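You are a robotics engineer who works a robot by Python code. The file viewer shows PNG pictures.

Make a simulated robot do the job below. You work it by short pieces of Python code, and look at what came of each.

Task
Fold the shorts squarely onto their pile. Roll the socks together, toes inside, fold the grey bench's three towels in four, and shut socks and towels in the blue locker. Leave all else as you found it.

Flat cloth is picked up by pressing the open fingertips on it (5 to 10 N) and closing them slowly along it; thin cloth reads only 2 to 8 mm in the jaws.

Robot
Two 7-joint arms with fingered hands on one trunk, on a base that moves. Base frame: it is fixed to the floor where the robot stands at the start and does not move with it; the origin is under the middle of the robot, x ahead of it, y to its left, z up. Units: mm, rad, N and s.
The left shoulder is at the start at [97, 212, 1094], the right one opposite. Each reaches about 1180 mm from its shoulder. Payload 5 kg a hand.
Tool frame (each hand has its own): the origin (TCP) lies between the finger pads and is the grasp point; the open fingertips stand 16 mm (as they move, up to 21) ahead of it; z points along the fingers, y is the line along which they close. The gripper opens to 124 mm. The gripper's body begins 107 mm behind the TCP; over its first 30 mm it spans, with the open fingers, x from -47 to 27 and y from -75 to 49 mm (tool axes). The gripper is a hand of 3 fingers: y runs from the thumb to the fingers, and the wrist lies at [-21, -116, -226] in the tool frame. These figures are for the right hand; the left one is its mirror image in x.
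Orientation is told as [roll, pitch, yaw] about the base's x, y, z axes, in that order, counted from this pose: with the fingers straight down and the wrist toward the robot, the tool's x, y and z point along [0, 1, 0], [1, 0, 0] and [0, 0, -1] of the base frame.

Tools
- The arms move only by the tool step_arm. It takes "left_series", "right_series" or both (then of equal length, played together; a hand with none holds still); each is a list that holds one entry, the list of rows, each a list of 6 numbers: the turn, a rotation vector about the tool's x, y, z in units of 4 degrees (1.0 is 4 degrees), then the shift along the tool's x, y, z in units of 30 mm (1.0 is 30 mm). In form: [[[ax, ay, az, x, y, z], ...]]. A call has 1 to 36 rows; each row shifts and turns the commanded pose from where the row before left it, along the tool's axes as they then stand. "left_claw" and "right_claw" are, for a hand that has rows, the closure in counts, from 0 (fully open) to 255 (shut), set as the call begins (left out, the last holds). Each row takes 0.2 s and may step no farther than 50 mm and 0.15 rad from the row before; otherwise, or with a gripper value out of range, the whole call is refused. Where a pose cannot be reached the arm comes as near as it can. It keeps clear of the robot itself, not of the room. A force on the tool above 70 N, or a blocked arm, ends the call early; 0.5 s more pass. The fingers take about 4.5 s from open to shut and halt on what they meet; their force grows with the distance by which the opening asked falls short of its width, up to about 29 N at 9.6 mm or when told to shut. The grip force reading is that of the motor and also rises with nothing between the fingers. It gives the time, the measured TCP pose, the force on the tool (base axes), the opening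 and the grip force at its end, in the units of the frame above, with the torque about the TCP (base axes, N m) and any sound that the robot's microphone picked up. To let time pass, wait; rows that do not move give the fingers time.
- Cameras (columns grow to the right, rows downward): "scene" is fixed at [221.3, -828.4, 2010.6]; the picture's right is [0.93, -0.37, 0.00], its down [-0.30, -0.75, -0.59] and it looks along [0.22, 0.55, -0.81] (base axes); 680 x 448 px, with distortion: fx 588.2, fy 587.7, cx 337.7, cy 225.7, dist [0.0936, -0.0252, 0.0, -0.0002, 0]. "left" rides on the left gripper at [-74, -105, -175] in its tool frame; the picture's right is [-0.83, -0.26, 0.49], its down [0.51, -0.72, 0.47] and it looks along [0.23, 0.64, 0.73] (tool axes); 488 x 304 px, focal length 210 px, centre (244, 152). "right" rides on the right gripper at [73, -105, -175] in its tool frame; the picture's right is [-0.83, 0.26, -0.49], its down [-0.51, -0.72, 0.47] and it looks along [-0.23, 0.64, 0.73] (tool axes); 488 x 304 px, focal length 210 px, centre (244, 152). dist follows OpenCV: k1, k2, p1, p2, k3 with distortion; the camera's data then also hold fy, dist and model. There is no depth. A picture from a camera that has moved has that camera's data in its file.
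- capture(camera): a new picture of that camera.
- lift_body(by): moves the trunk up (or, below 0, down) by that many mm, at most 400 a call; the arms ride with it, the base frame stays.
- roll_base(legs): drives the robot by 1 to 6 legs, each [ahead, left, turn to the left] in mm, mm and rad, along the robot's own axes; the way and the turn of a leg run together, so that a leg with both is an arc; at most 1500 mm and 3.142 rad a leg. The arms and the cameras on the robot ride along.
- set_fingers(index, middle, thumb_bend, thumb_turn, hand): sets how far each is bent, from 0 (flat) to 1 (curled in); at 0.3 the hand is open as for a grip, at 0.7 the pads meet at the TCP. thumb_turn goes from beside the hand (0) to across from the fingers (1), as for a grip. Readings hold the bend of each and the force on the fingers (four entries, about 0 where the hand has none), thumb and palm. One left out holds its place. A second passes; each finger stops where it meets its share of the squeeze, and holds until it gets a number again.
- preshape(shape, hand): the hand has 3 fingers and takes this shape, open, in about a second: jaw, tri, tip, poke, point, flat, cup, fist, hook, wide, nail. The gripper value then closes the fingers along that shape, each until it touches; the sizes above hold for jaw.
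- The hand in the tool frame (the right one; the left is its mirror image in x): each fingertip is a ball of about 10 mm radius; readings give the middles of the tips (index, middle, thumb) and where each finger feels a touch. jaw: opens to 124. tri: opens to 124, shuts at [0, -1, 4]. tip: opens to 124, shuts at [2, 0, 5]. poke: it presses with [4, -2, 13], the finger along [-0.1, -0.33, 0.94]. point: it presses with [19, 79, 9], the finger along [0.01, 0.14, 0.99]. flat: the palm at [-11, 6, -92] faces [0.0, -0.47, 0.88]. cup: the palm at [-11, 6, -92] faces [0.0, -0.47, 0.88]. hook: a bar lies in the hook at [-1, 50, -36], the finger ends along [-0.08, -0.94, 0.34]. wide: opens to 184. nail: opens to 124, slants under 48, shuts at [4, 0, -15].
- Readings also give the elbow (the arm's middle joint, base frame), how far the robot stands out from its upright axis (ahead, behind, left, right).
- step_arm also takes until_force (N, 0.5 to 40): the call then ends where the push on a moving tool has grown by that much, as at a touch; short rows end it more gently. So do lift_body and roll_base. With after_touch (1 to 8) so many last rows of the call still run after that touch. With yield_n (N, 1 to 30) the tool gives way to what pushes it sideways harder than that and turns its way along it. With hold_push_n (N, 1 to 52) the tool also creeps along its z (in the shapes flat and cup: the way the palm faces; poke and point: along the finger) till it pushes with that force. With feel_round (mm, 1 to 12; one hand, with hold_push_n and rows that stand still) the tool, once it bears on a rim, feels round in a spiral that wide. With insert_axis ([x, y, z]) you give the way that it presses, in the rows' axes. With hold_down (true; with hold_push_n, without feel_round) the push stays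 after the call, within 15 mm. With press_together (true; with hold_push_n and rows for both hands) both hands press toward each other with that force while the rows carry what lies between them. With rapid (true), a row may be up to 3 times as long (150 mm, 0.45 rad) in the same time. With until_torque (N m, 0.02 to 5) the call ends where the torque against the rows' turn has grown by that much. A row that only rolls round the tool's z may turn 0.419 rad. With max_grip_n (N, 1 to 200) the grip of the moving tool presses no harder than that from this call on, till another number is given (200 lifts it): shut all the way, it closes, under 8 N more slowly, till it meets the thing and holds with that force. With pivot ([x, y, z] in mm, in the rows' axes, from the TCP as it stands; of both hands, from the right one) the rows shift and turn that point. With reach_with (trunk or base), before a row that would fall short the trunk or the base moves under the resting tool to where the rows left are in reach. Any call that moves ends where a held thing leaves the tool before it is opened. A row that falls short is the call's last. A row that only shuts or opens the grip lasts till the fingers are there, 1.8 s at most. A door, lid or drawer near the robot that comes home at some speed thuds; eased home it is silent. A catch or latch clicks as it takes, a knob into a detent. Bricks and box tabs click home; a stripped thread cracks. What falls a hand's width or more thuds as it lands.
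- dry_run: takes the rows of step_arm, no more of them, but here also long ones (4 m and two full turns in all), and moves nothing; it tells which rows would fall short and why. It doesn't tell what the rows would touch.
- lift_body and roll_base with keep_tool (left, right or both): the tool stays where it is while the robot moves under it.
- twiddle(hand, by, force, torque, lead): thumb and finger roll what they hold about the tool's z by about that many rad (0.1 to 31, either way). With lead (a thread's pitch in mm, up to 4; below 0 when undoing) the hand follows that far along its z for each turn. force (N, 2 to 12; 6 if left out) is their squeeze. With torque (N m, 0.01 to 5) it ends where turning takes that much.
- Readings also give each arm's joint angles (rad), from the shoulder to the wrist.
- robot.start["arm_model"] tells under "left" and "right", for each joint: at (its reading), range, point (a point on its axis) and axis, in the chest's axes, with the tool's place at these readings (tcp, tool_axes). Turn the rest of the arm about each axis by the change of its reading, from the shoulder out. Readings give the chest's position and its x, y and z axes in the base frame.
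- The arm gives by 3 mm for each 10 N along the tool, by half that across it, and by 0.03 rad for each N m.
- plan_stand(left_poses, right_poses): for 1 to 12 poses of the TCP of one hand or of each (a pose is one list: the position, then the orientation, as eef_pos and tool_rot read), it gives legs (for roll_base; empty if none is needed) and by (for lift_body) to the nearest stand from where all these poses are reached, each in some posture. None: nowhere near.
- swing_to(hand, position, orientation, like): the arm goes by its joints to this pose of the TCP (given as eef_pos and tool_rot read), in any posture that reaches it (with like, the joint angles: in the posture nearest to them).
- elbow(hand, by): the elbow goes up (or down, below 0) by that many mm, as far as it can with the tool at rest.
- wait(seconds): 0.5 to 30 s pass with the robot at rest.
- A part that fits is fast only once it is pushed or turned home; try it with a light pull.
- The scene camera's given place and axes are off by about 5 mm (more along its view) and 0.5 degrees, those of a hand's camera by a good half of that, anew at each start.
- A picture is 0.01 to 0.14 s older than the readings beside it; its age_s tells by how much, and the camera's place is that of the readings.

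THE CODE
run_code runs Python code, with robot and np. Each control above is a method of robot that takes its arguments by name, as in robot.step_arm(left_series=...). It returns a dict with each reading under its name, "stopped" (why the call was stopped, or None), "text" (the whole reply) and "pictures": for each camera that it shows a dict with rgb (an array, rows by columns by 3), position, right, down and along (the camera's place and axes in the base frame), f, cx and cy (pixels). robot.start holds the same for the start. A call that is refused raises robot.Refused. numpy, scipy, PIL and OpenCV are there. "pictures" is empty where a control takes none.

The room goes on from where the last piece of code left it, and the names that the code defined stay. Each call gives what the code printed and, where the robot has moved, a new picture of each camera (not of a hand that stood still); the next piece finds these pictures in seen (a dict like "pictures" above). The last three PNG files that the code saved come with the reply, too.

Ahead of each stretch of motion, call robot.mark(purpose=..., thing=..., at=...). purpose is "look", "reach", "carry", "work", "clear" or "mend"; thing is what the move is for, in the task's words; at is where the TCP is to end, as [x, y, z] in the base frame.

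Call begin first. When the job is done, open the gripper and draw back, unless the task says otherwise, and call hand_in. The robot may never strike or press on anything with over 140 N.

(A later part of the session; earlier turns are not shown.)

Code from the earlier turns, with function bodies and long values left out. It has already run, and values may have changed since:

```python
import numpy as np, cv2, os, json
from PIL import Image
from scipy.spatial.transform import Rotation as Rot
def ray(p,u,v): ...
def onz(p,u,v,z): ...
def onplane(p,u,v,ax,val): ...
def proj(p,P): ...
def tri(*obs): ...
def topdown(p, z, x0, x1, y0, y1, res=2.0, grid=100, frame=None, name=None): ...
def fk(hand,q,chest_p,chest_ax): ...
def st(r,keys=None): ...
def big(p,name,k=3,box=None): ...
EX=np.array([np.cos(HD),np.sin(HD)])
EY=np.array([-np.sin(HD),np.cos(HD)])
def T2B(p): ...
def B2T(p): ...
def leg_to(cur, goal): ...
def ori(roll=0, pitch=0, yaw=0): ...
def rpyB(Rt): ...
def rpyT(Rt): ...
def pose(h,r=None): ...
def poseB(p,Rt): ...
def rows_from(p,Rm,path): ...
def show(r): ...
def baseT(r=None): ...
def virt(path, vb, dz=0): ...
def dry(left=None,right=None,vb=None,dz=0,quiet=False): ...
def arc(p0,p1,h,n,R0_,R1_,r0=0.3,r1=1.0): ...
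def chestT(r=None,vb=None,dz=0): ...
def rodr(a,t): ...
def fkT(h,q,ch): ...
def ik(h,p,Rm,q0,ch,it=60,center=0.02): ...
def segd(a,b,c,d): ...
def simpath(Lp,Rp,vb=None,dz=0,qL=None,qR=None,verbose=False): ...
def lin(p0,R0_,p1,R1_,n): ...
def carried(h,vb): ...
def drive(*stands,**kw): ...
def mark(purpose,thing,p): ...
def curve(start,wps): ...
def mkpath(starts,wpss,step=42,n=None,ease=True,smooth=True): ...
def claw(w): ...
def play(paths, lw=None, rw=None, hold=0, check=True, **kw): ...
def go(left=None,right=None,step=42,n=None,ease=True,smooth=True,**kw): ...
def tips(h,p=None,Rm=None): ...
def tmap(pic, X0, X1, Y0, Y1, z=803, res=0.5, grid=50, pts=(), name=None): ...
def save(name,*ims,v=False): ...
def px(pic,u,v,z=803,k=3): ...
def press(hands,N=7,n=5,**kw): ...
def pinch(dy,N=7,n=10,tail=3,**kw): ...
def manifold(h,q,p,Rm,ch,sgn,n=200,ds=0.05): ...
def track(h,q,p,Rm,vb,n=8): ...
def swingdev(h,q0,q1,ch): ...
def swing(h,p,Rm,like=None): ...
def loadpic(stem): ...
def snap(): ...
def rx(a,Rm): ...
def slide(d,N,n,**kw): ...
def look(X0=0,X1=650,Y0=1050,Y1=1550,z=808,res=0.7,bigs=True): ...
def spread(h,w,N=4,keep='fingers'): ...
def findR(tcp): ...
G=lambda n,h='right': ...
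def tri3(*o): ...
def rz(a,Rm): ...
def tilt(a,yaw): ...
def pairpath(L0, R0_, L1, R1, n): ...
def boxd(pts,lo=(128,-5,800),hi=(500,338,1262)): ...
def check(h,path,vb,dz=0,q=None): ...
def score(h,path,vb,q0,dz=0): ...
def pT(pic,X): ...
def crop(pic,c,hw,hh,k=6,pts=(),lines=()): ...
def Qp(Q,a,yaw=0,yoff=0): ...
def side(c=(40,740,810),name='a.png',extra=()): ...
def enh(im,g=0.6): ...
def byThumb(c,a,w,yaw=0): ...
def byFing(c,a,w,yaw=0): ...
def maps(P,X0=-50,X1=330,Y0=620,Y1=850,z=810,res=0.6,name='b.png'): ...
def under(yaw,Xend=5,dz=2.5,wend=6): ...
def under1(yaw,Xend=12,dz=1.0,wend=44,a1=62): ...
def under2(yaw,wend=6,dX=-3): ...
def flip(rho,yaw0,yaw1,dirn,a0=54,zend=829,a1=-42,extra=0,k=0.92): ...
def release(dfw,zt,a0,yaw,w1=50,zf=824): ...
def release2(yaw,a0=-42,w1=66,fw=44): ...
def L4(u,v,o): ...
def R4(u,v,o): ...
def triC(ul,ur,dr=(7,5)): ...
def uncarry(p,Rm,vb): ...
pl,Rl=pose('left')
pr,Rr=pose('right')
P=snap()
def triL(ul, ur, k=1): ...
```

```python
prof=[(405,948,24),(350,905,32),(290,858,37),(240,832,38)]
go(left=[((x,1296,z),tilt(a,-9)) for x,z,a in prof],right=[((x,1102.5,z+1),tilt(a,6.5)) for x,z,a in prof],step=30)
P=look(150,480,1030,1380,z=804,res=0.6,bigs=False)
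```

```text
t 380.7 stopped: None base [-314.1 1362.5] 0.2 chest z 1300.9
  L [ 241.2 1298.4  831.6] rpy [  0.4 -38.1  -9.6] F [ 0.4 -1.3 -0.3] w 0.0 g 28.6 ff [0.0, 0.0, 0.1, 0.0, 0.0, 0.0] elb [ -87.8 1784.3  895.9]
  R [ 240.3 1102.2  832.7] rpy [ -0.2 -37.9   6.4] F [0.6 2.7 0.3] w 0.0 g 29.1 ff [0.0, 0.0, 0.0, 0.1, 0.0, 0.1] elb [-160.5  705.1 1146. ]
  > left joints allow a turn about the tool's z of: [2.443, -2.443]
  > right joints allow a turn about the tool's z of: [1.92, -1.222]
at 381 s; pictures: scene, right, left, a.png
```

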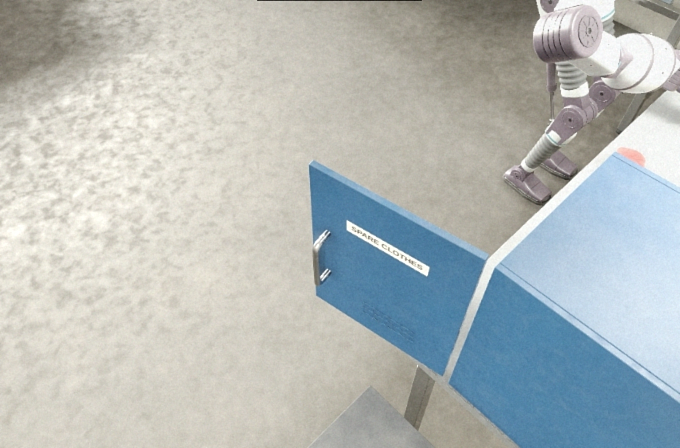

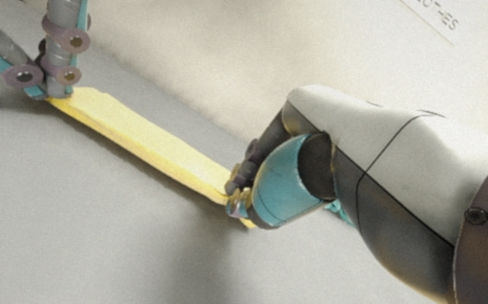

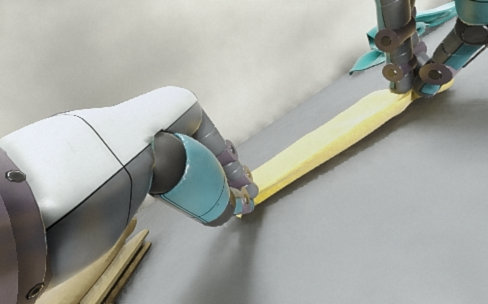

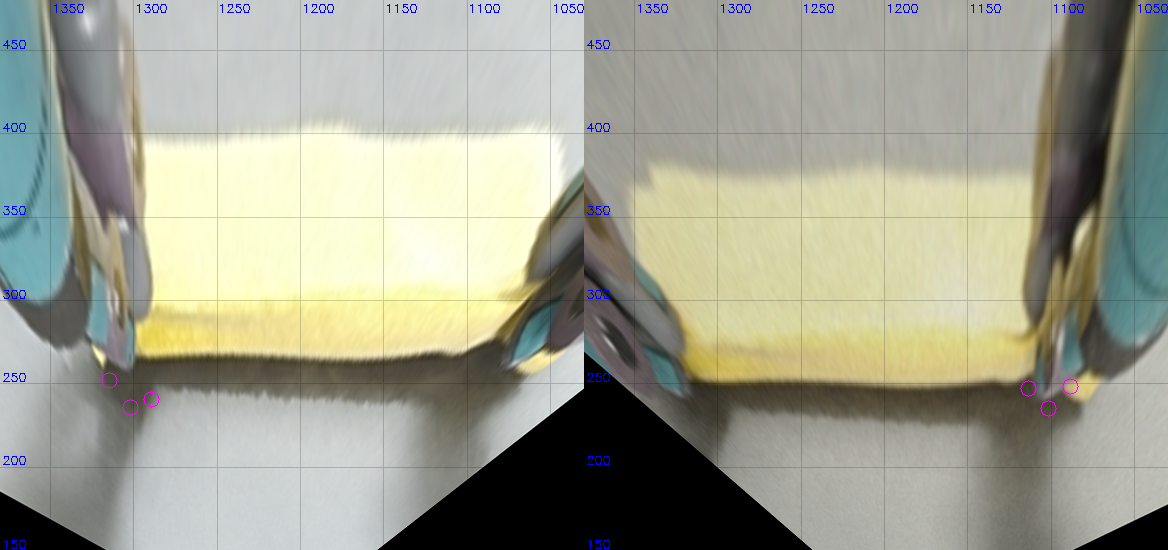

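```python
mark('clear','yellow towel',(200,1298,900))
pl,Rl=pose('left');pr,Rr=pose('right')
tab=[(0,-2),(0,-4),(0,-4),(-2,-2),(-8,0),(-17,2),(-28,5),(-38,10)]
play({'left':[(pl+[dx,0,dz],Rl) for dx,dz in tab],'right':[(pr+[dx,0,dz],Rr) for dx,dz in tab]},lw=40,rw=40)
go(left=[((190,1300,880),tilt(25,-20)),((240,1285,960),tilt(5,-55))],right=[((185,1090,880),tilt(28,7)),((190,1020,960),tilt(10,10))])
P=look(130,450,1020,1380,z=804,res=0.6,bigs=False)
```

```text
t 383.4 stopped: None base [-314.1 1362.5] 0.2 chest z 1300.6
  L [ 202.1 1298.2  841.7] rpy [  0.3 -38.1  -9.5] F [ 0.4  0.2 -0.3] w 41.6 g 0.0 ff [0.0, 0.0, 0.0, 0.0, 0.0, 0.1] elb [-105.  1787.4  890. ]
  R [ 201.7 1101.6  843.5] rpy [ -0.2 -37.8   6.4] F [-0.   1.   0.2] w 41.0 g 0.0 ff [0.0, 0.0, 0.0, 0.0, 0.0, 0.0] elb [-178.8  697.4 1160.1]
  > left joints allow a turn about the tool's z of: [5.585, -2.443]
  > right joints allow a turn about the tool's z of: [1.745, -1.047]
t 385.7 stopped: None base [-314.1 1362.5] 0.2 chest z 1300.6
  L [ 239.8 1286.1  959.4] rpy [  0.   -4.7 -55. ] F [-0.  -0.1 -0.2] w 40.8 g 0.0 ff [0.0, 0.1, 0.0, 0.0, 0.1, 0.0] elb [  86.  1828.2 1071.7]
  R [ 190.3 1020.   959.6] rpy [ -0.  -10.4  10. ] F [ 0.1  0.7 -0.2] w 41.0 g 0.2 ff [0.1, 0.0, 0.0, 0.1, 0.0, 0.0] elb [-247.7  672.  1310.2]
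  > left joints allow a turn about the tool's z of: [3.665, -1.222]
  > right joints allow a turn about the tool's z of: [0.175, -0.349]
at 386 s; pictures: scene, right, left, a.png
```

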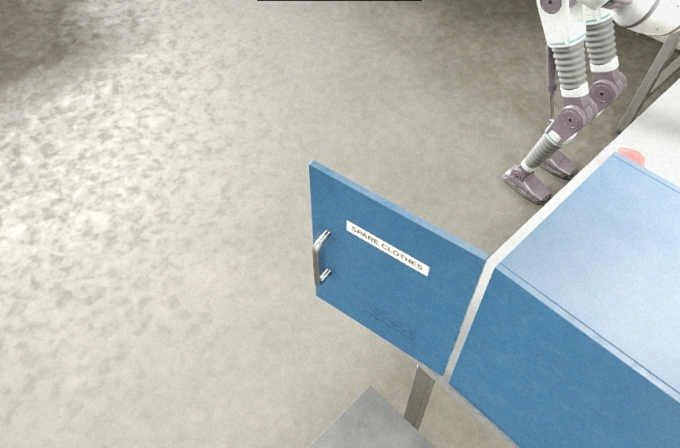

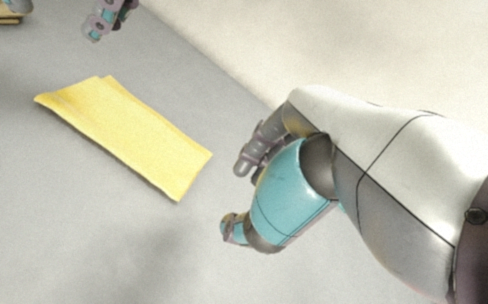

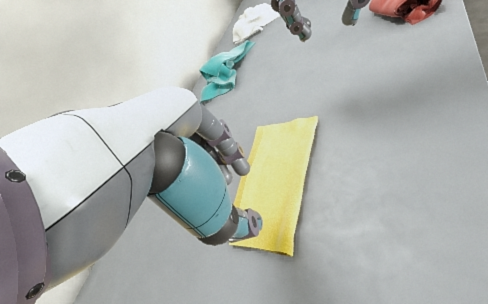

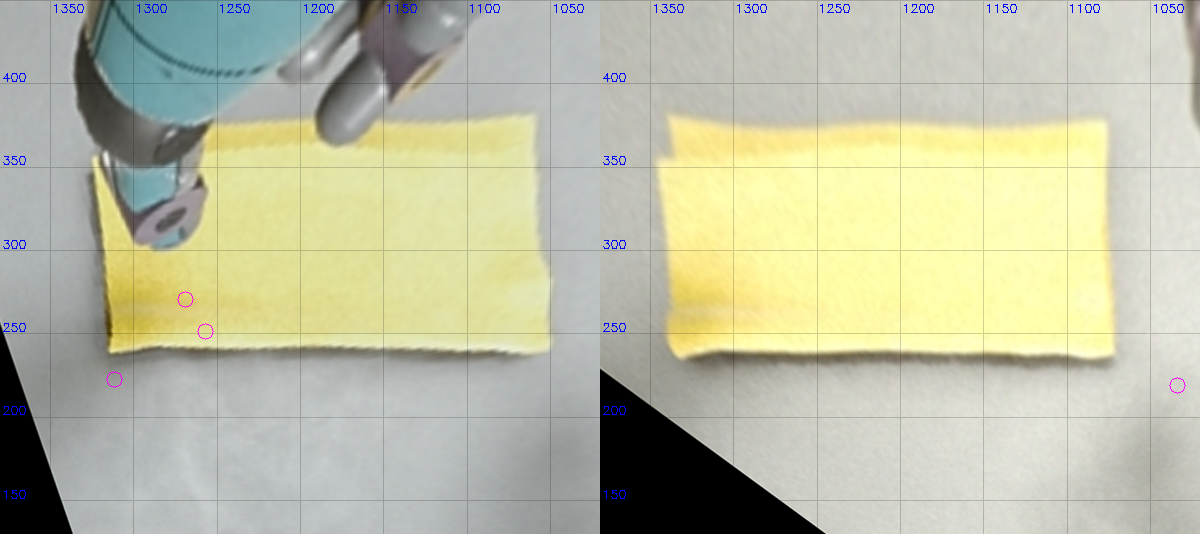

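```python
mark('reach','yellow towel',(300,1193,818))
go(left=[((285,1225,890),tilt(0,-80)),((299,1193,826),tilt(0,-90))],lw=40)
press(['left'],7,5)
P=look(180,420,1020,1380,z=804,res=0.6,bigs=False)
```

```text
t 387.6 stopped: None base [-314.1 1362.5] 0.2 chest z 1301.4
  L [ 299.6 1191.9  826.3] rpy [  0.   -0.4 -90.1] F [0.4 0.3 0. ] w 40.8 g 0.1 ff [0.0, 0.1, 0.1, 0.1, 0.0, 0.0] elb [ 136.6 1712.1 1055. ]
  R [ 190.3 1019.9  959.4] rpy [ -0.1 -10.4   9.9] F [-0.1  1.  -0.1] w 41.0 g 0.1 ff [0.1, 0.1, 0.0, 0.1, 0.0, 0.1] elb [-247.7  672.  1310.2]
  > left joints allow a turn about the tool's z of: [2.793, -2.094]
t 389.1 stopped: None base [-314.1 1362.5] 0.2 chest z 1301.6
  L [ 299.5 1191.3  820.9] rpy [  0.1  -0.5 -90. ] F [0.3 1.  6.8] w 38.2 g 0.0 ff [0.0, 0.1, 0.0, 0.0, 0.1, 0.1] elb [ 135.  1710.6 1051.8]
  R [ 189.8 1020.1  959.5] rpy [ -0.1 -10.4   9.9] F [-0.3  0.7 -0.4] w 41.0 g 0.1 ff [0.0, 0.0, 0.1, 0.0, 0.1, 0.0] elb [-247.7  672.  1310.2]
  > left joints allow a turn about the tool's z of: [2.793, -2.094]
at 389 s; pictures: scene, left, a.png
```

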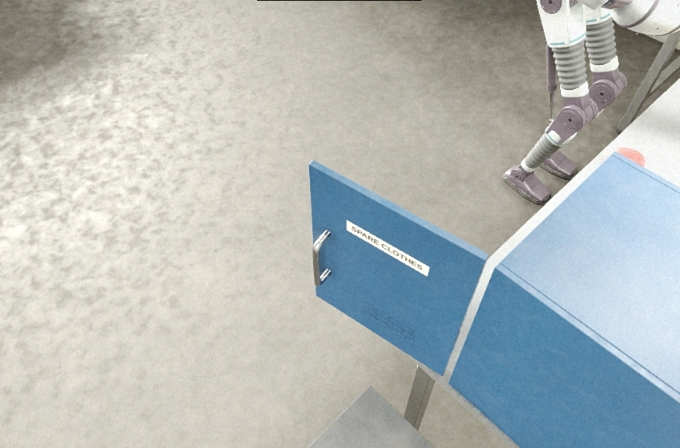

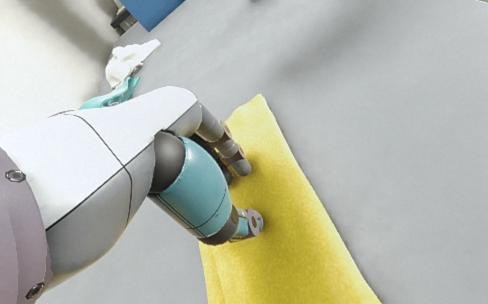

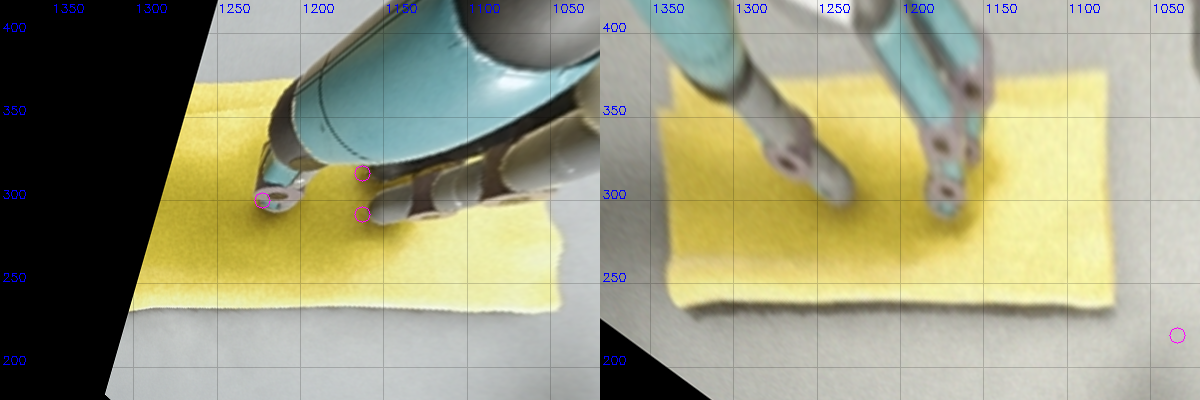

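```python
mark('work','yellow towel',(-4,950,816))
pinch({'left':0},7,8,3)
pl,Rl=pose('left')
go(left=[(pl+[0,0,45],Rl),(pl+[10,0,125],tilt(0,-80)),((400,1250,985),tilt(5,-45)),((480,1330,985),tilt(12,-5))])
P=snap();save('a.png',cv2.resize(P['left']['rgb'],None,fx=1.6,fy=1.6),cv2.resize(P['right']['rgb'],None,fx=1.6,fy=1.6))
```

```text
t 393.2 stopped: None base [-314.1 1362.5] 0.2 chest z 1301.5
  L [ 299.7 1190.7  821.2] rpy [  0.1  -0.5 -90. ] F [0.4 0.9 6.5] w 0.0 g 29.0 ff [0.0, 0.1, 0.0, 0.0, 0.0, 0.0] elb [ 135.  1710.6 1051.8]
  R [ 189.9 1020.1  959.7] rpy [ -0.1 -10.4   9.9] F [-0.1  0.8 -0.2] w 41.0 g 0.0 ff [0.0, 0.0, 0.1, 0.0, 0.0, 0.0] elb [-247.7  672.  1310.2]
  > left joints allow a turn about the tool's z of: [2.793, -2.094]
t 397.1 stopped: None base [-314.1 1362.5] 0.2 chest z 1301.2
  L [ 479.9 1330.5  981.9] rpy [  0.1 -11.9  -5.1] F [-0.2  0.4 -0.4] w 0.0 g 28.7 ff [0.1, 0.1, 0.1, 0.0, 0.0, 0.0] elb [ 134.4 1754.2 1078.8]
  R [ 190.4 1019.9  959.5] rpy [ -0.1 -10.4   9.9] F [ 0.2  0.6 -0.3] w 41.0 g 0.1 ff [0.0, 0.1, 0.0, 0.1, 0.1, 0.0] elb [-247.7  672.  1310.2]
  > left joints allow a turn about the tool's z of: [3.84, -0.873]
at 398 s; pictures: scene, left, a.png
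```

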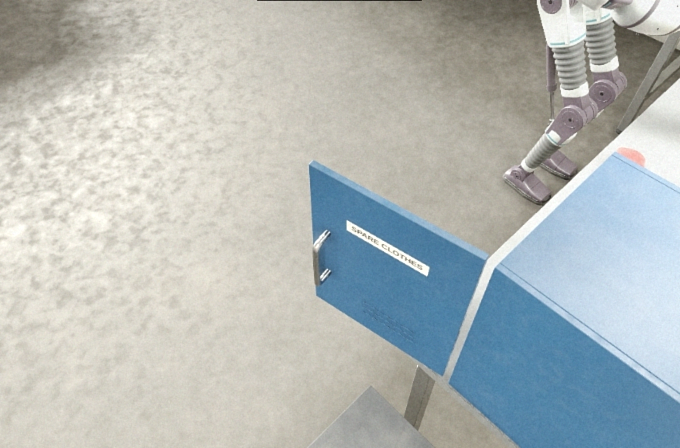

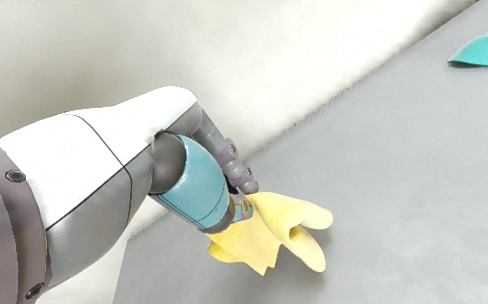

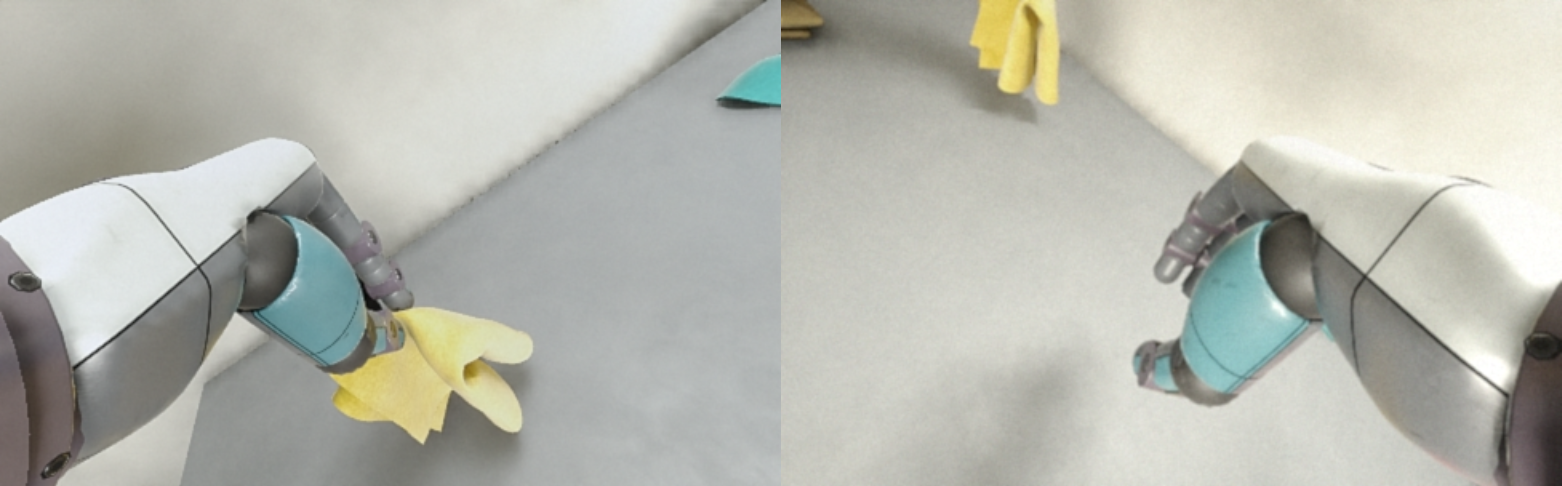

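```python
a=cv2.resize(np.ascontiguousarray(P['left']['rgb'][170:290,195:345]),None,fx=5,fy=5,interpolation=cv2.INTER_CUBIC)
b=cv2.resize(np.ascontiguousarray(P['right']['rgb'][0:85,100:200]),None,fx=7,fy=7,interpolation=cv2.INTER_CUBIC)
save('a.png',enh(a,1.6),enh(b,1.3))
for ul,ur in(((528,352),(270,98)),((515,428),(230,90)),((424,443),(200,68)),((468,375),(248,10))): print(triL(ul,ur,1.6))
```

```text
Traceback (most recent call last):
  File "code130", line 3, in <module>
    save('a.png',enh(a,1.6),enh(b,1.3))
    ~~~~^^^^^^^^^^^^^^^^^^^^^^^^^^^^^^^
  File "code19", line 24, in save
    Image.fromarray((np.vstack if v else np.hstack)(ims)).save(name)
                    ~~~~~~~~~~~~~~~~~~~~~~~~~~~~~~~^^^^^
ValueError: all the input array dimensions except for the concatenation axis must match exactly, but along dimension 0, the array at index 0 has size 600 and the array at index 1 has size 595
at 398 s; pictures: none, as the robot has not moved
```

```python
def save(name,*ims,v=False):
    ax=1 if v else 0;m=max(i.shape[ax] for i in ims)
    ims=[np.pad(i,((0,0),(0,m-i.shape[1]),(0,0)) if v else ((0,m-i.shape[0]),(0,0),(0,0))) for i in ims]
    Image.fromarray((np.vstack if v else np.hstack)(ims)).save(name)
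save('a.png',enh(a,1.6),enh(b,1.3))
for ul,ur in(((528,352),(270,98)),((515,428),(230,90)),((424,443),(200,68)),((468,375),(248,10))): print(triL(ul,ur,1.6))
```

```text
(array([ 478.5, 1271.1,  857.7]), [1.9, 1.9])
(array([ 438.1, 1308. ,  852.5]), [4.9, 4.9])
(array([ 473.9, 1387.7,  826.5]), [10.1, 10.1])
(array([ 431.7, 1304.4,  957.1]), [1.2, 1.2])
at 398 s; pictures: a.png
```

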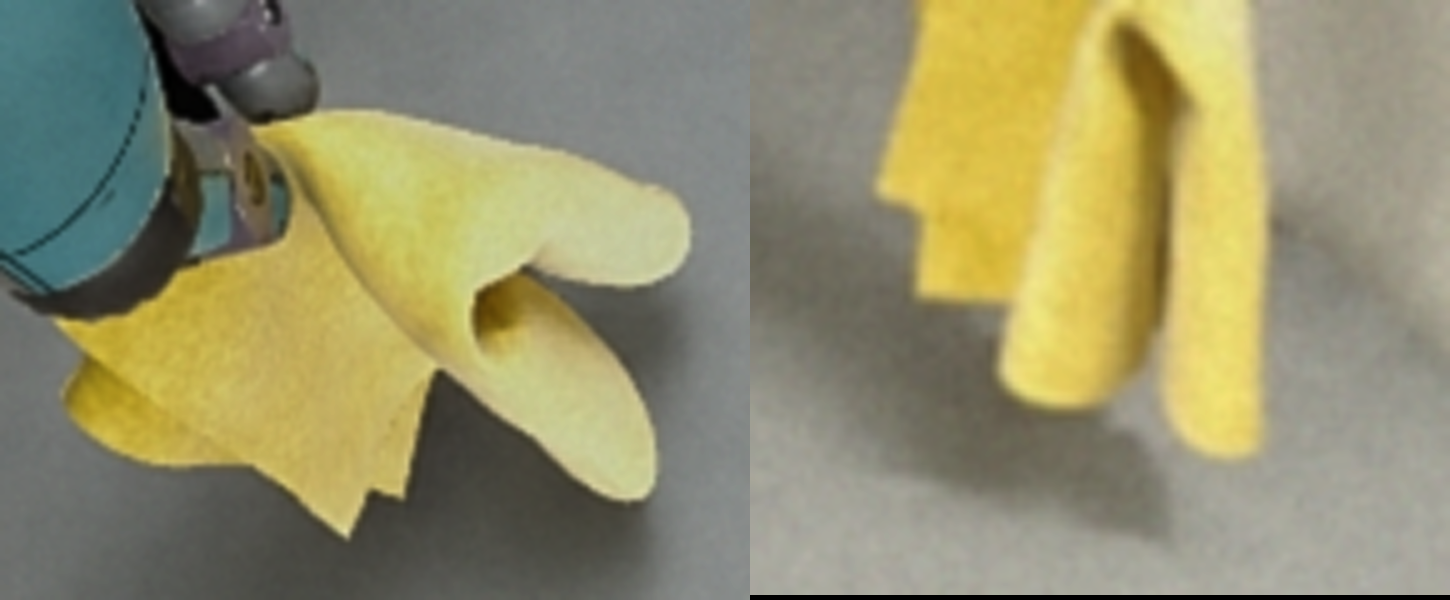

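```python
drive((-600,985,0))
pl,Rl=pose('left')
prof=[(255,965,18),(215,935,27),(165,895,34),(110,858,40),(60,838,43)]
pr,Rr=pose('right')
go(left=[((x,955,z),tilt(a,0)) for x,z,a in prof[1:]],right=[(pr+(np.array([-5,715,935])-pr)*f,tilt(10,10+5*f)) for f in(0.3,0.6,0.85,1)],step=25) if False else None
print(pl,pr)
```

```text
t 402.6 stopped: None base [-602.4  991.7] -0.2 chest z 1301.2
  L [191.5 951.5 981.4] rpy [  0.1 -11.9  -5.6] F [ 0.2  0.1 -0.2] w 0.0 g 28.8 ff [0.0, 0.0, 0.0, 0.1, 0.0, 0.0] elb [-151.7 1377.  1079. ]
  R [-100.2  643.2  959.1] rpy [  0.2 -10.    9.4] F [ 0.   0.9 -0.3] w 41.0 g 0.1 ff [0.1, 0.0, 0.1, 0.0, 0.0, 0.1] elb [-541.2  297.7 1309.9]
[191.5 951.5 981.4] [-100.2  643.2  959.1]
at 403 s; pictures: scene, right, left
```

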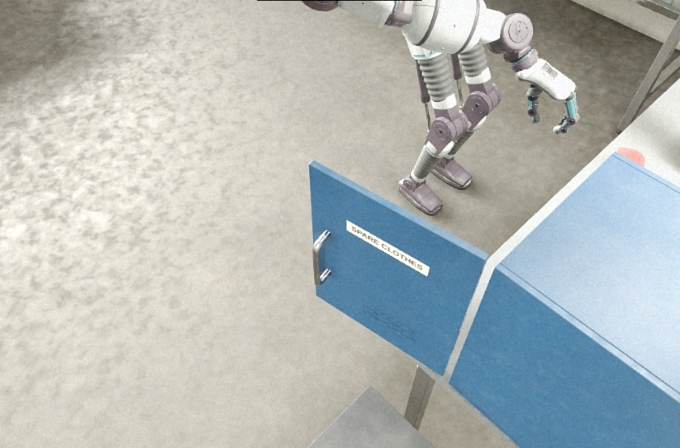

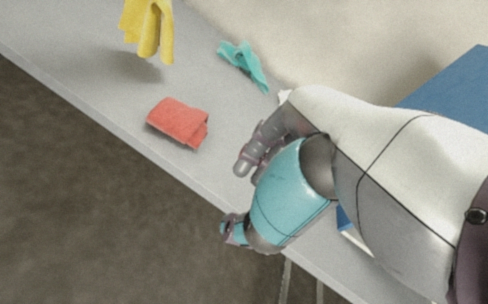

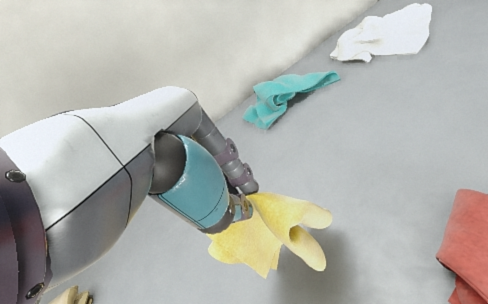

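```python
prof=[(182,960,24),(150,925,32),(105,885,39),(58,850,44),(25,832,46)]
go(left=[((x,955,z),tilt(a,-2)) for x,z,a in prof],step=22)
P=side((80,955,815))
```

```text
t 407.8 stopped: None base [-602.7  991.4] -0.2 chest z 1301.2
  L [ 24.2 954.5 832.6] rpy [ -0.1 -46.2  -2. ] F [1.3 0.9 2.3] w 0.0 g 29.1 ff [0.0, 0.1, 0.0, 0.0, 0.1, 0.1] elb [-299.  1418.4  942. ]
  R [-101.4  642.4  959.3] rpy [  0.3 -10.1   9.4] F [ 0.1  0.4 -0.3] w 41.0 g 0.1 ff [0.1, 0.0, 0.0, 0.0, 0.0, 0.0] elb [-542.1  298.1 1310.1]
  > left joints allow a turn about the tool's z of: [2.443, -2.793]
crop origin 8 6 k 4
crop origin 155 126 k 4
at 408 s; pictures: scene, left, a.png
```

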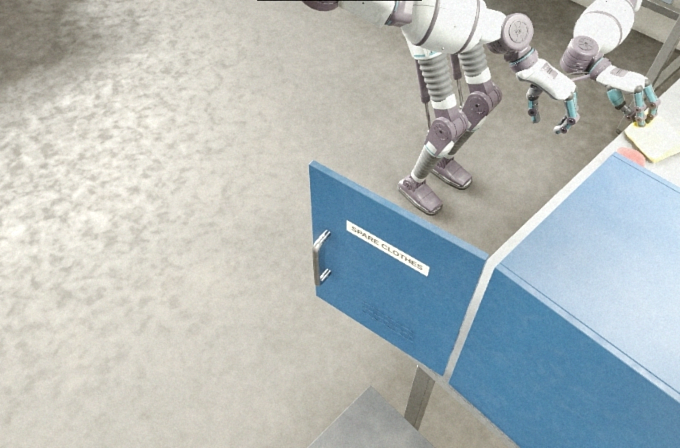

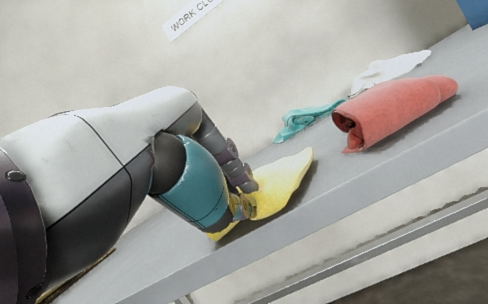

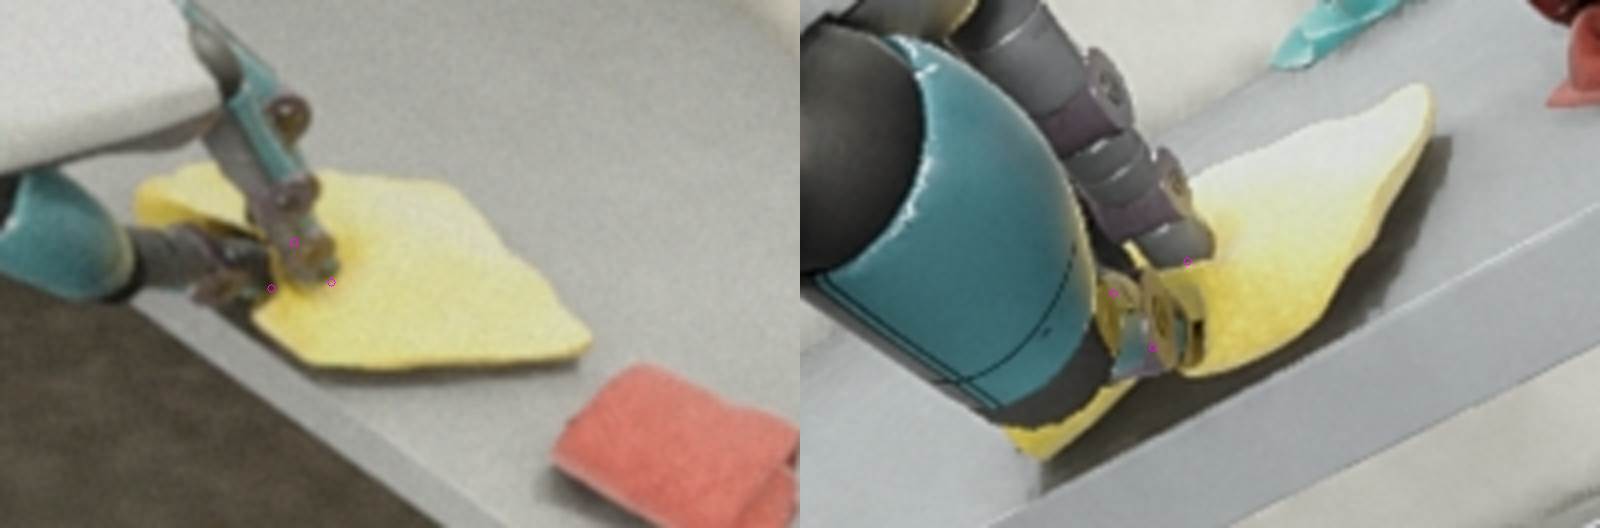

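```python
sc=robot.capture(camera='scene')['pictures']['scene']
save('a.png',enh(tmap(P['right'],-40,240,820,1100,z=808,res=0.5,pts=tips('left')),1.5),enh(tmap(sc,-40,240,820,1100,z=808,res=0.5,pts=tips('left')),2))
```

```text
at 408 s; pictures: a.png
```

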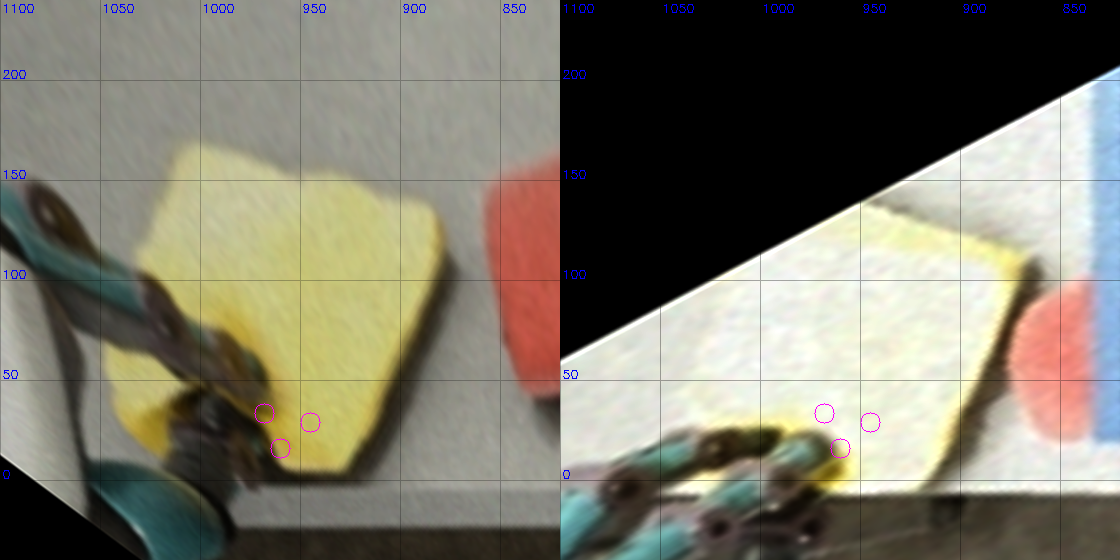

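```python
go(left=[Qp((8,962,822),49,5),Qp((-10,966,812),54,12)],step=15)
mark('clear','yellow towel',(-60,955,900))
pl,Rl=pose('left')
b=np.array([-np.cos(np.radians(12)),-np.sin(np.radians(12)),0])
tab=[(0,0),(0,0),(0,-1),(0,-2),(1,-3),(3,-3),(8,-3),(16,-2),(26,0),(36,4)]
play({'left':[(pl+b*dx+[0,0,dz],Rl) for dx,dz in tab]},lw=40)
pl,Rl=pose('left')
go(left=[(pl+[-14,0,35],tilt(42,8)),((-30,960,930),tilt(20,0)),((60,985,985),tilt(8,-10))])
P=snap()
save('a.png',enh(tmap(P['right'],-60,220,820,1100,z=808,res=0.5),1.5),enh(tmap(P['left'],-60,220,820,1100,z=808,res=0.5),1.5))
```

```text
t 409.5 stopped: None base [-602.7  991.4] -0.2 chest z 1301.2
  L [-14.3 964.4 820.1] rpy [ -0.6 -54.6  12.5] F [ 1.8 -0.6 13.3] w 0.0 g 29.2 ff [0.1, 0.0, 0.0, 0.0, 0.0, 0.0] elb [-325.5 1370.   900.9]
  R [-102.2  642.2  959.5] rpy [  0.3 -10.1   9.4] F [ 0.   0.6 -0.3] w 41.0 g 0.1 ff [0.0, 0.1, 0.1, 0.0, 0.1, 0.0] elb [-541.2  297.9 1310.1]
  > left joints allow a turn about the tool's z of: [5.236, -2.443]
t 414.0 stopped: None base [-602.7  991.4] -0.2 chest z 1301.2
  L [-48.4 957.7 818.9] rpy [  0.1 -54.   11.9] F [ 1.2  0.5 -0.3] w 39.8 g 0.0 ff [0.1, 0.0, 0.1, 0.0, 0.0, 0.0] elb [-341.1 1366.5  891. ]
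  R [-101.3  642.4  959.2] rpy [  0.3 -10.1   9.4] F [ 0.1  0.6 -0.3] w 41.0 g 0.1 ff [0.1, 0.0, 0.1, 0.0, 0.0, 0.1] elb [-542.2  298.2 1310.1]
  > left joints allow a turn about the tool's z of: [5.236, -2.443]
t 416.9 stopped: None base [-602.7  991.4] -0.2 chest z 1301.0
  L [ 61.2 985.7 983.9] rpy [ 0.2 -7.8 -9.8] F [ 0.2  0.2 -0.3] w 40.0 g 0.1 ff [0.0, 0.0, 0.1, 0.0, 0.0, 0.1] elb [-220.4 1406.5 1004.1]
  R [-101.4  642.4  959.3] rpy [  0.3 -10.1   9.4] F [-0.   0.8 -0.5] w 41.0 g 0.0 ff [0.0, 0.0, 0.0, 0.1, 0.0, 0.0] elb [-542.2  298.2 1310.1]
  > left joints allow a turn about the tool's z of: [4.189, -0.524]
at 417 s; pictures: scene, left, a.png
```

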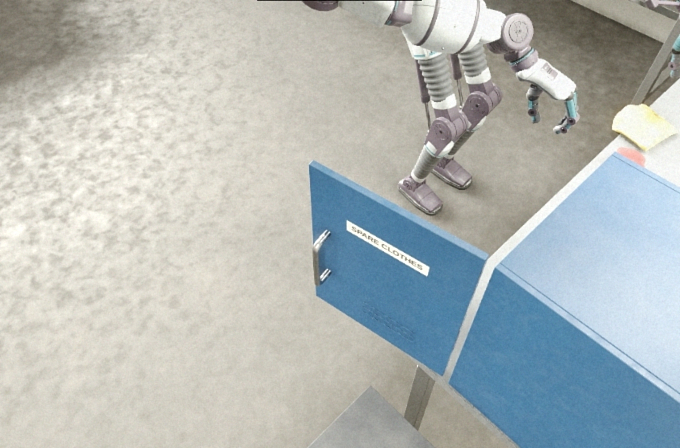

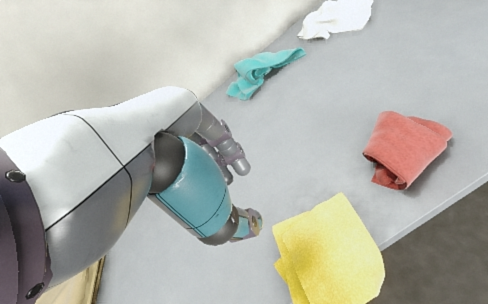

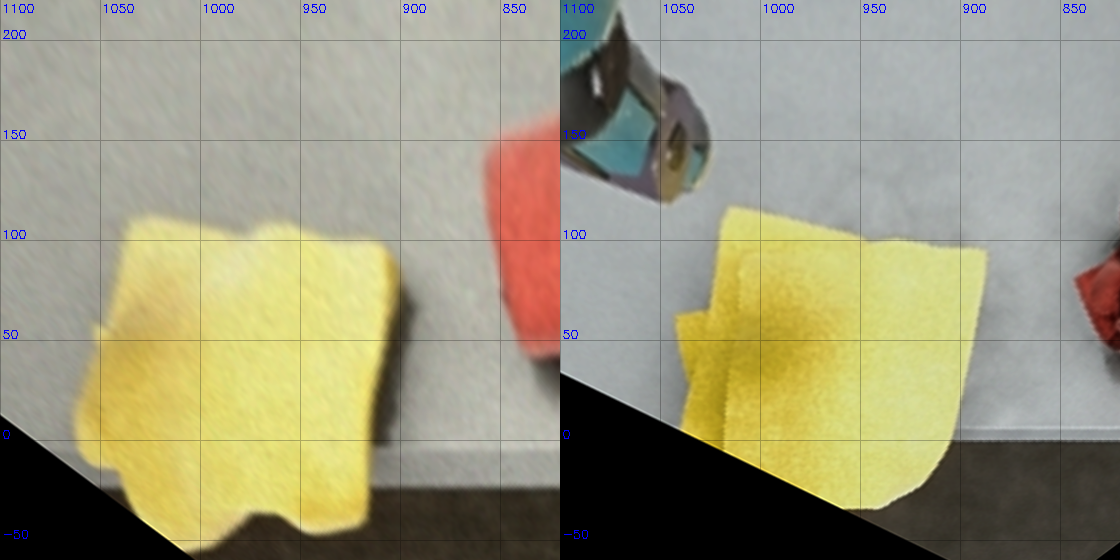

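```python
sc=robot.capture(camera='scene')['pictures']['scene']
def zoom(pic,u0,v0,w,h,k,g=1.0): return enh(cv2.resize(np.ascontiguousarray(pic['rgb'][v0:v0+h,u0:u0+w]),None,fx=k,fy=k,interpolation=cv2.INTER_CUBIC),g)
u,v=pT(P['right'],(40,970,805))[0].astype(int)
save('a.png',zoom(P['left'],260,184,135,120,4.5,1.6),zoom(P['right'],max(0,u-55),max(0,v-40),110,80,6.5,1.6))
save('b.png',zoom(sc,600,90,80,70,8,2.5))
```

```text
at 417 s; pictures: a.png, b.png
```

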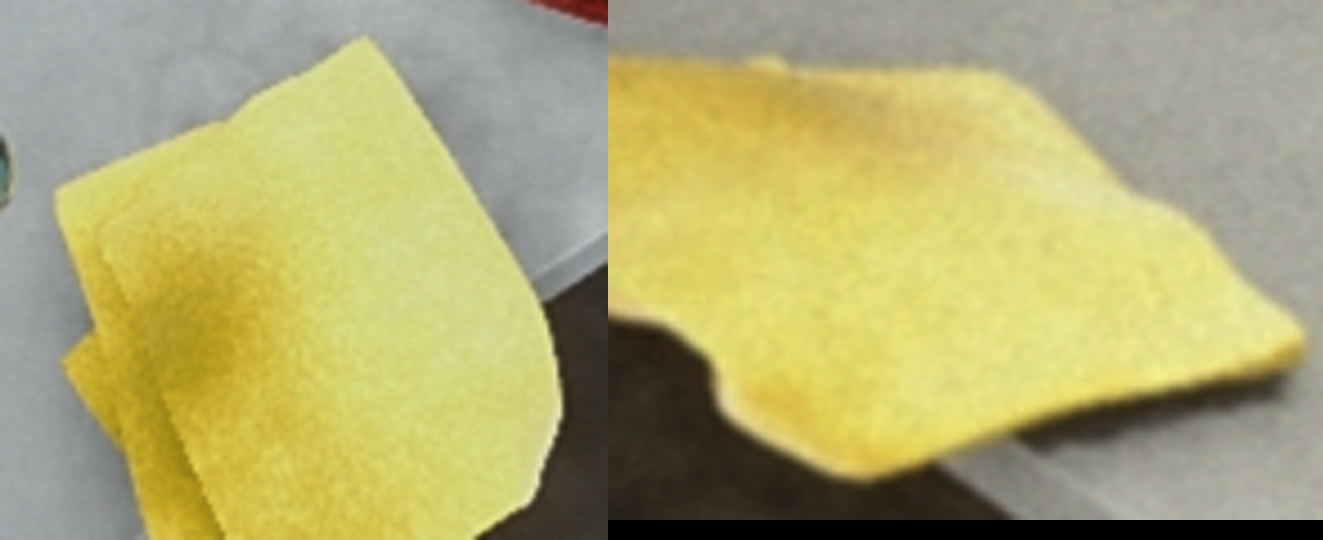

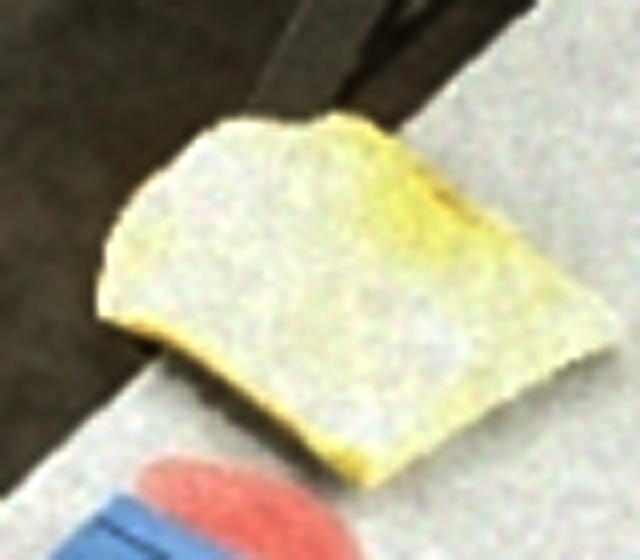

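```python
def oriH(h,a,yaw,lean):
    # lean>0: wrist leans outward (left hand to the left, right hand to the right)
    s_=-1 if h=='left' else 1
    return rz(yaw,Rot.from_euler('x',s_*lean,degrees=True).as_matrix()@ori(0,-a,0))
print(oriH('left',0,0,10)[:,2],oriH('right',0,0,10)[:,2])
def test2(sp,yw,ln,a=0,c=(200,950,850)):
    Lp=[(np.array(c)+[0,150,100],oriH('left',a,-yw,ln)),(np.array(c)+[0,sp/2,0],oriH('left',a,-yw,ln))]
    Rp=[(np.array(c)+[0,-150,100],oriH('right',a,yw,ln)),(np.array(c)+[0,-sp/2,0],oriH('right',a,yw,ln))]
    t=dry(Lp,Rp,quiet=True);return t
for sp,yw,ln in((150,15,8),(120,15,8),(120,20,8),(120,25,8),(120,20,14),(105,20,12),(105,25,8),(120,30,0)):
    print(sp,yw,ln,test2(sp,yw,ln)[:260].replace('\n',' | '))
```

```text
[ 0.  -0.2 -1. ] [ 0.   0.2 -1. ]
150 15 8 every row is in reach
120 15 8 every row is in reach
120 20 8 every row is in reach
120 25 8 every row is in reach
120 20 14 every row is in reach
105 20 12 every row is in reach
105 25 8 every row is in reach
120 30 0 every row is in reach
at 417 s; pictures: scene
```

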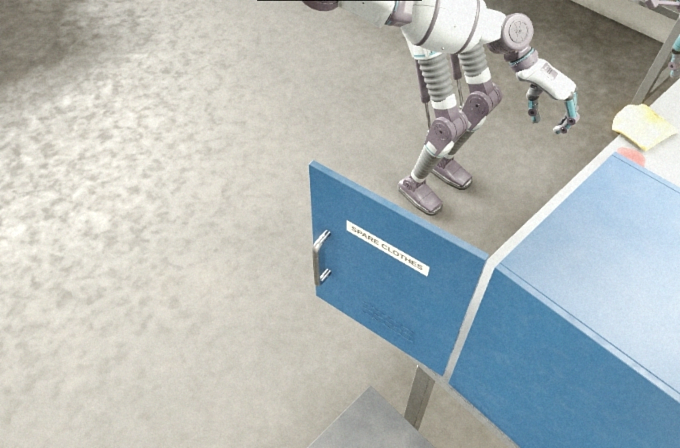

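```python
for sp,yw,ln in((120,0,0),(150,0,0),(120,10,0),(90,15,8),(75,20,10),(40,20,10),(0,20,10)):
    print(sp,yw,ln,test2(sp,yw,ln)[:300].replace('\n',' | '))
# own estimate of gaps
def gaps(sp,yw,ln,a=0):
    Rm=oriH('left',a,-yw,ln);p=np.array([0,sp/2,0])
    pts={'cam':([-74,-105,-175],22),'knuckle':([-12,58,-40],15),'mcp':([-15,45,-95],16),'body':([-27,49,-110],0),'thumbbase':([-5,-55,-80],28)}
    return {k:round(2*((p+Rm@np.array(v))[1]-r)) for k,(v,r) in pts.items()}
for t in((197,8,0),(120,15,8),(110,18,8),(100,18,10),(90,18,12)):print(t,gaps(*t))
```

```text
120 0 0 every row is in reach
150 0 0 every row is in reach
120 10 0 every row is in reach
90 15 8 every row is in reach
75 20 10 every row is in reach
40 20 10 every row is in reach
0 20 10 every row is in reach
(197, 8, 0) {'cam': 36, 'knuckle': 127, 'mcp': 123, 'body': 130, 'thumbbase': 146}
(120, 15, 8) {'cam': 36, 'knuckle': 48, 'mcp': 62, 'body': 73, 'thumbbase': 104}
(110, 18, 8) {'cam': 38, 'knuckle': 32, 'mcp': 47, 'body': 58, 'thumbbase': 100}
(100, 18, 10) {'cam': 40, 'knuckle': 25, 'mcp': 43, 'body': 55, 'thumbbase': 95}
(90, 18, 12) {'cam': 42, 'knuckle': 18, 'mcp': 40, 'body': 53, 'thumbbase': 90}
at 417 s; pictures: scene
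```

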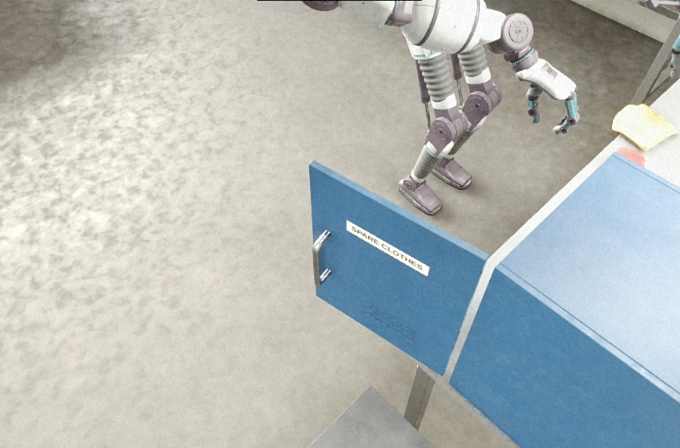

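```python
mark('mend','yellow towel',(140,1005,821))
go(left=[((48,972,880),tilt(2,-3)),((40,966,829),tilt(0,0))],lw=24,step=35)
press(['left'],4,3)
p,Rm=pose('left')
go(left=[((145,1005,p[2]),tilt(0,0))],n=8,hold_push_n=4)
p,Rm=pose('left')
go(left=[(p+[0,2,25],tilt(-5,-2)),((170,1035,880),tilt(-20,-9))],lw=44)
P=snap()
save('a.png',enh(tmap(P['right'],20,280,880,1140,z=806,res=0.5,pts=tips('left')),1.5),enh(tmap(P['left'],20,280,880,1140,z=806,res=0.5,pts=tips('left')),1.5))
```

```text
t 418.7 stopped: None base [-602.7  991.4] -0.2 chest z 1300.6
  L [ 40.7 965.  831.6] rpy [-0.3 -0.2 -0.1] F [0.4 0.8 3.7] w 22.8 g 0.0 ff [0.1, 0.0, 0.0, 0.1, 0.0, 0.0] elb [-262.1 1374.   945.1]
  R [-101.7  642.4  959.5] rpy [  0.2 -10.1   9.4] F [ 0.1  0.4 -0.6] w 41.0 g 0.0 ff [0.0, 0.1, 0.1, 0.0, 0.0, 0.1] elb [-542.2  298.2 1310.1]
  > left joints allow a turn about the tool's z of: [4.189, -0.524]
t 419.8 stopped: None base [-602.7  991.4] -0.2 chest z 1300.5
  L [ 40.7 964.9 831.1] rpy [-0.3 -0.2 -0.1] F [0.7 1.  4.4] w 22.6 g 0.0 ff [0.0, 0.0, 0.1, 0.0, 0.1, 0.0] elb [-262.1 1374.   944. ]
  R [-101.6  642.5  959.3] rpy [  0.3 -10.1   9.4] F [-0.   0.2 -0.5] w 41.0 g 0.1 ff [0.0, 0.1, 0.1, 0.1, 0.0, 0.0] elb [-542.2  298.2 1310.1]
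  > left joints allow a turn about the tool's z of: [4.189, -0.524]
t 421.9 stopped: None base [-602.7  991.4] -0.2 chest z 1300.5
  L [ 143.6 1004.   830.6] rpy [ 0.1  0.1 -0.1] F [-1.  -0.1  2.8] w 24.4 g 0.0 ff [0.0, 0.1, 0.1, 0.1, 0.0, 0.0] elb [-234.  1370.8  968. ]
  R [-101.7  642.3  959.4] rpy [  0.3 -10.1   9.4] F [ 0.2  0.3 -0.6] w 41.0 g 0.1 ff [0.0, 0.0, 0.0, 0.1, 0.0, 0.1] elb [-542.2  298.2 1310.1]
  > left joints allow a turn about the tool's z of: [3.84, -1.571]
t 423.1 stopped: None base [-602.7  991.4] -0.2 chest z 1300.4
  L [ 170.3 1036.4  879.4] rpy [ 0.  19.9 -8.8] F [-0.3  0.   0.3] w 44.0 g 0.1 ff [0.1, 0.0, 0.0, 0.0, 0.0, 0.0] elb [-175.9 1352.5 1024. ]
  R [-101.4  642.4  959.3] rpy [  0.2 -10.1   9.4] F [-0.2  0.7 -0.6] w 41.0 g 0.1 ff [0.0, 0.0, 0.0, 0.0, 0.1, 0.0] elb [-542.2  298.2 1310.1]
  > left joints allow a turn about the tool's z of: [2.094, -2.269]
at 423 s; pictures: scene, left, a.png
```

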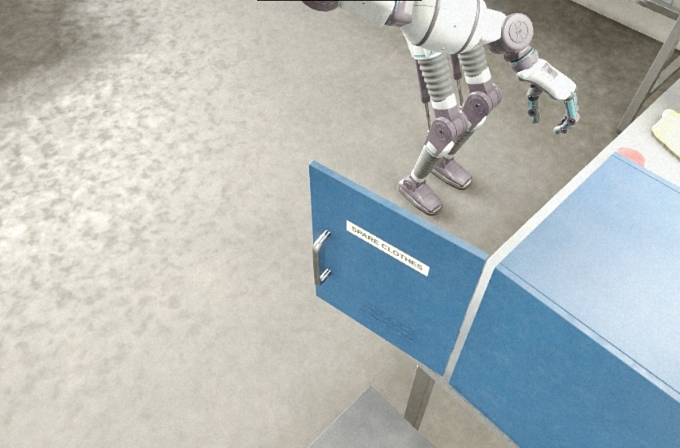

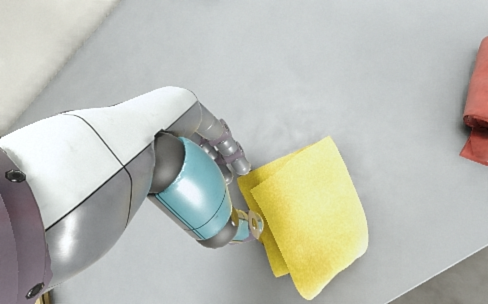

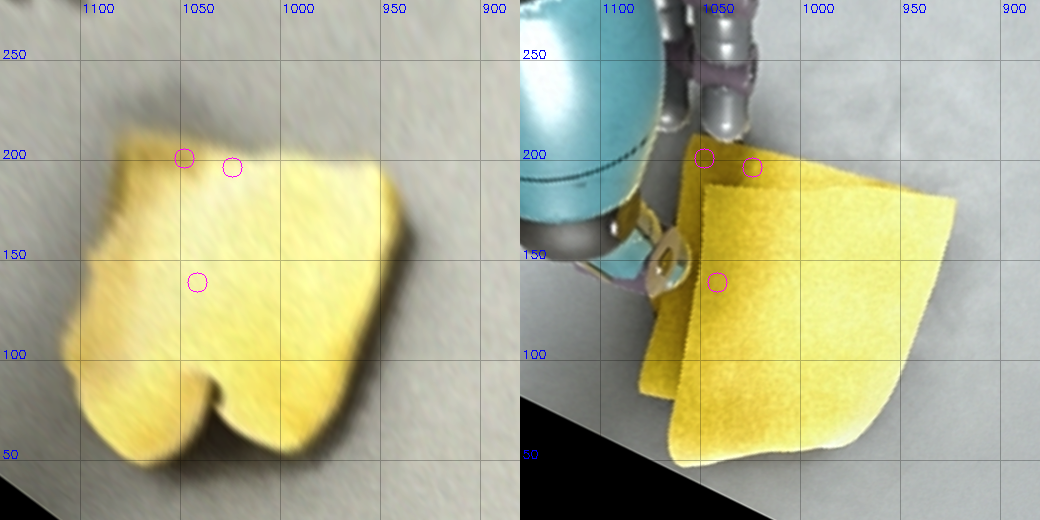

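```python
u,v=pT(P['right'],(130,1010,810))[0].astype(int)
save('a.png',zoom(P['left'],220,125,160,179,4.2,1.8),zoom(P['right'],max(0,u-55),max(0,v-40),110,80,7.5,1.8))
```

```text
at 423 s; pictures: a.png
```

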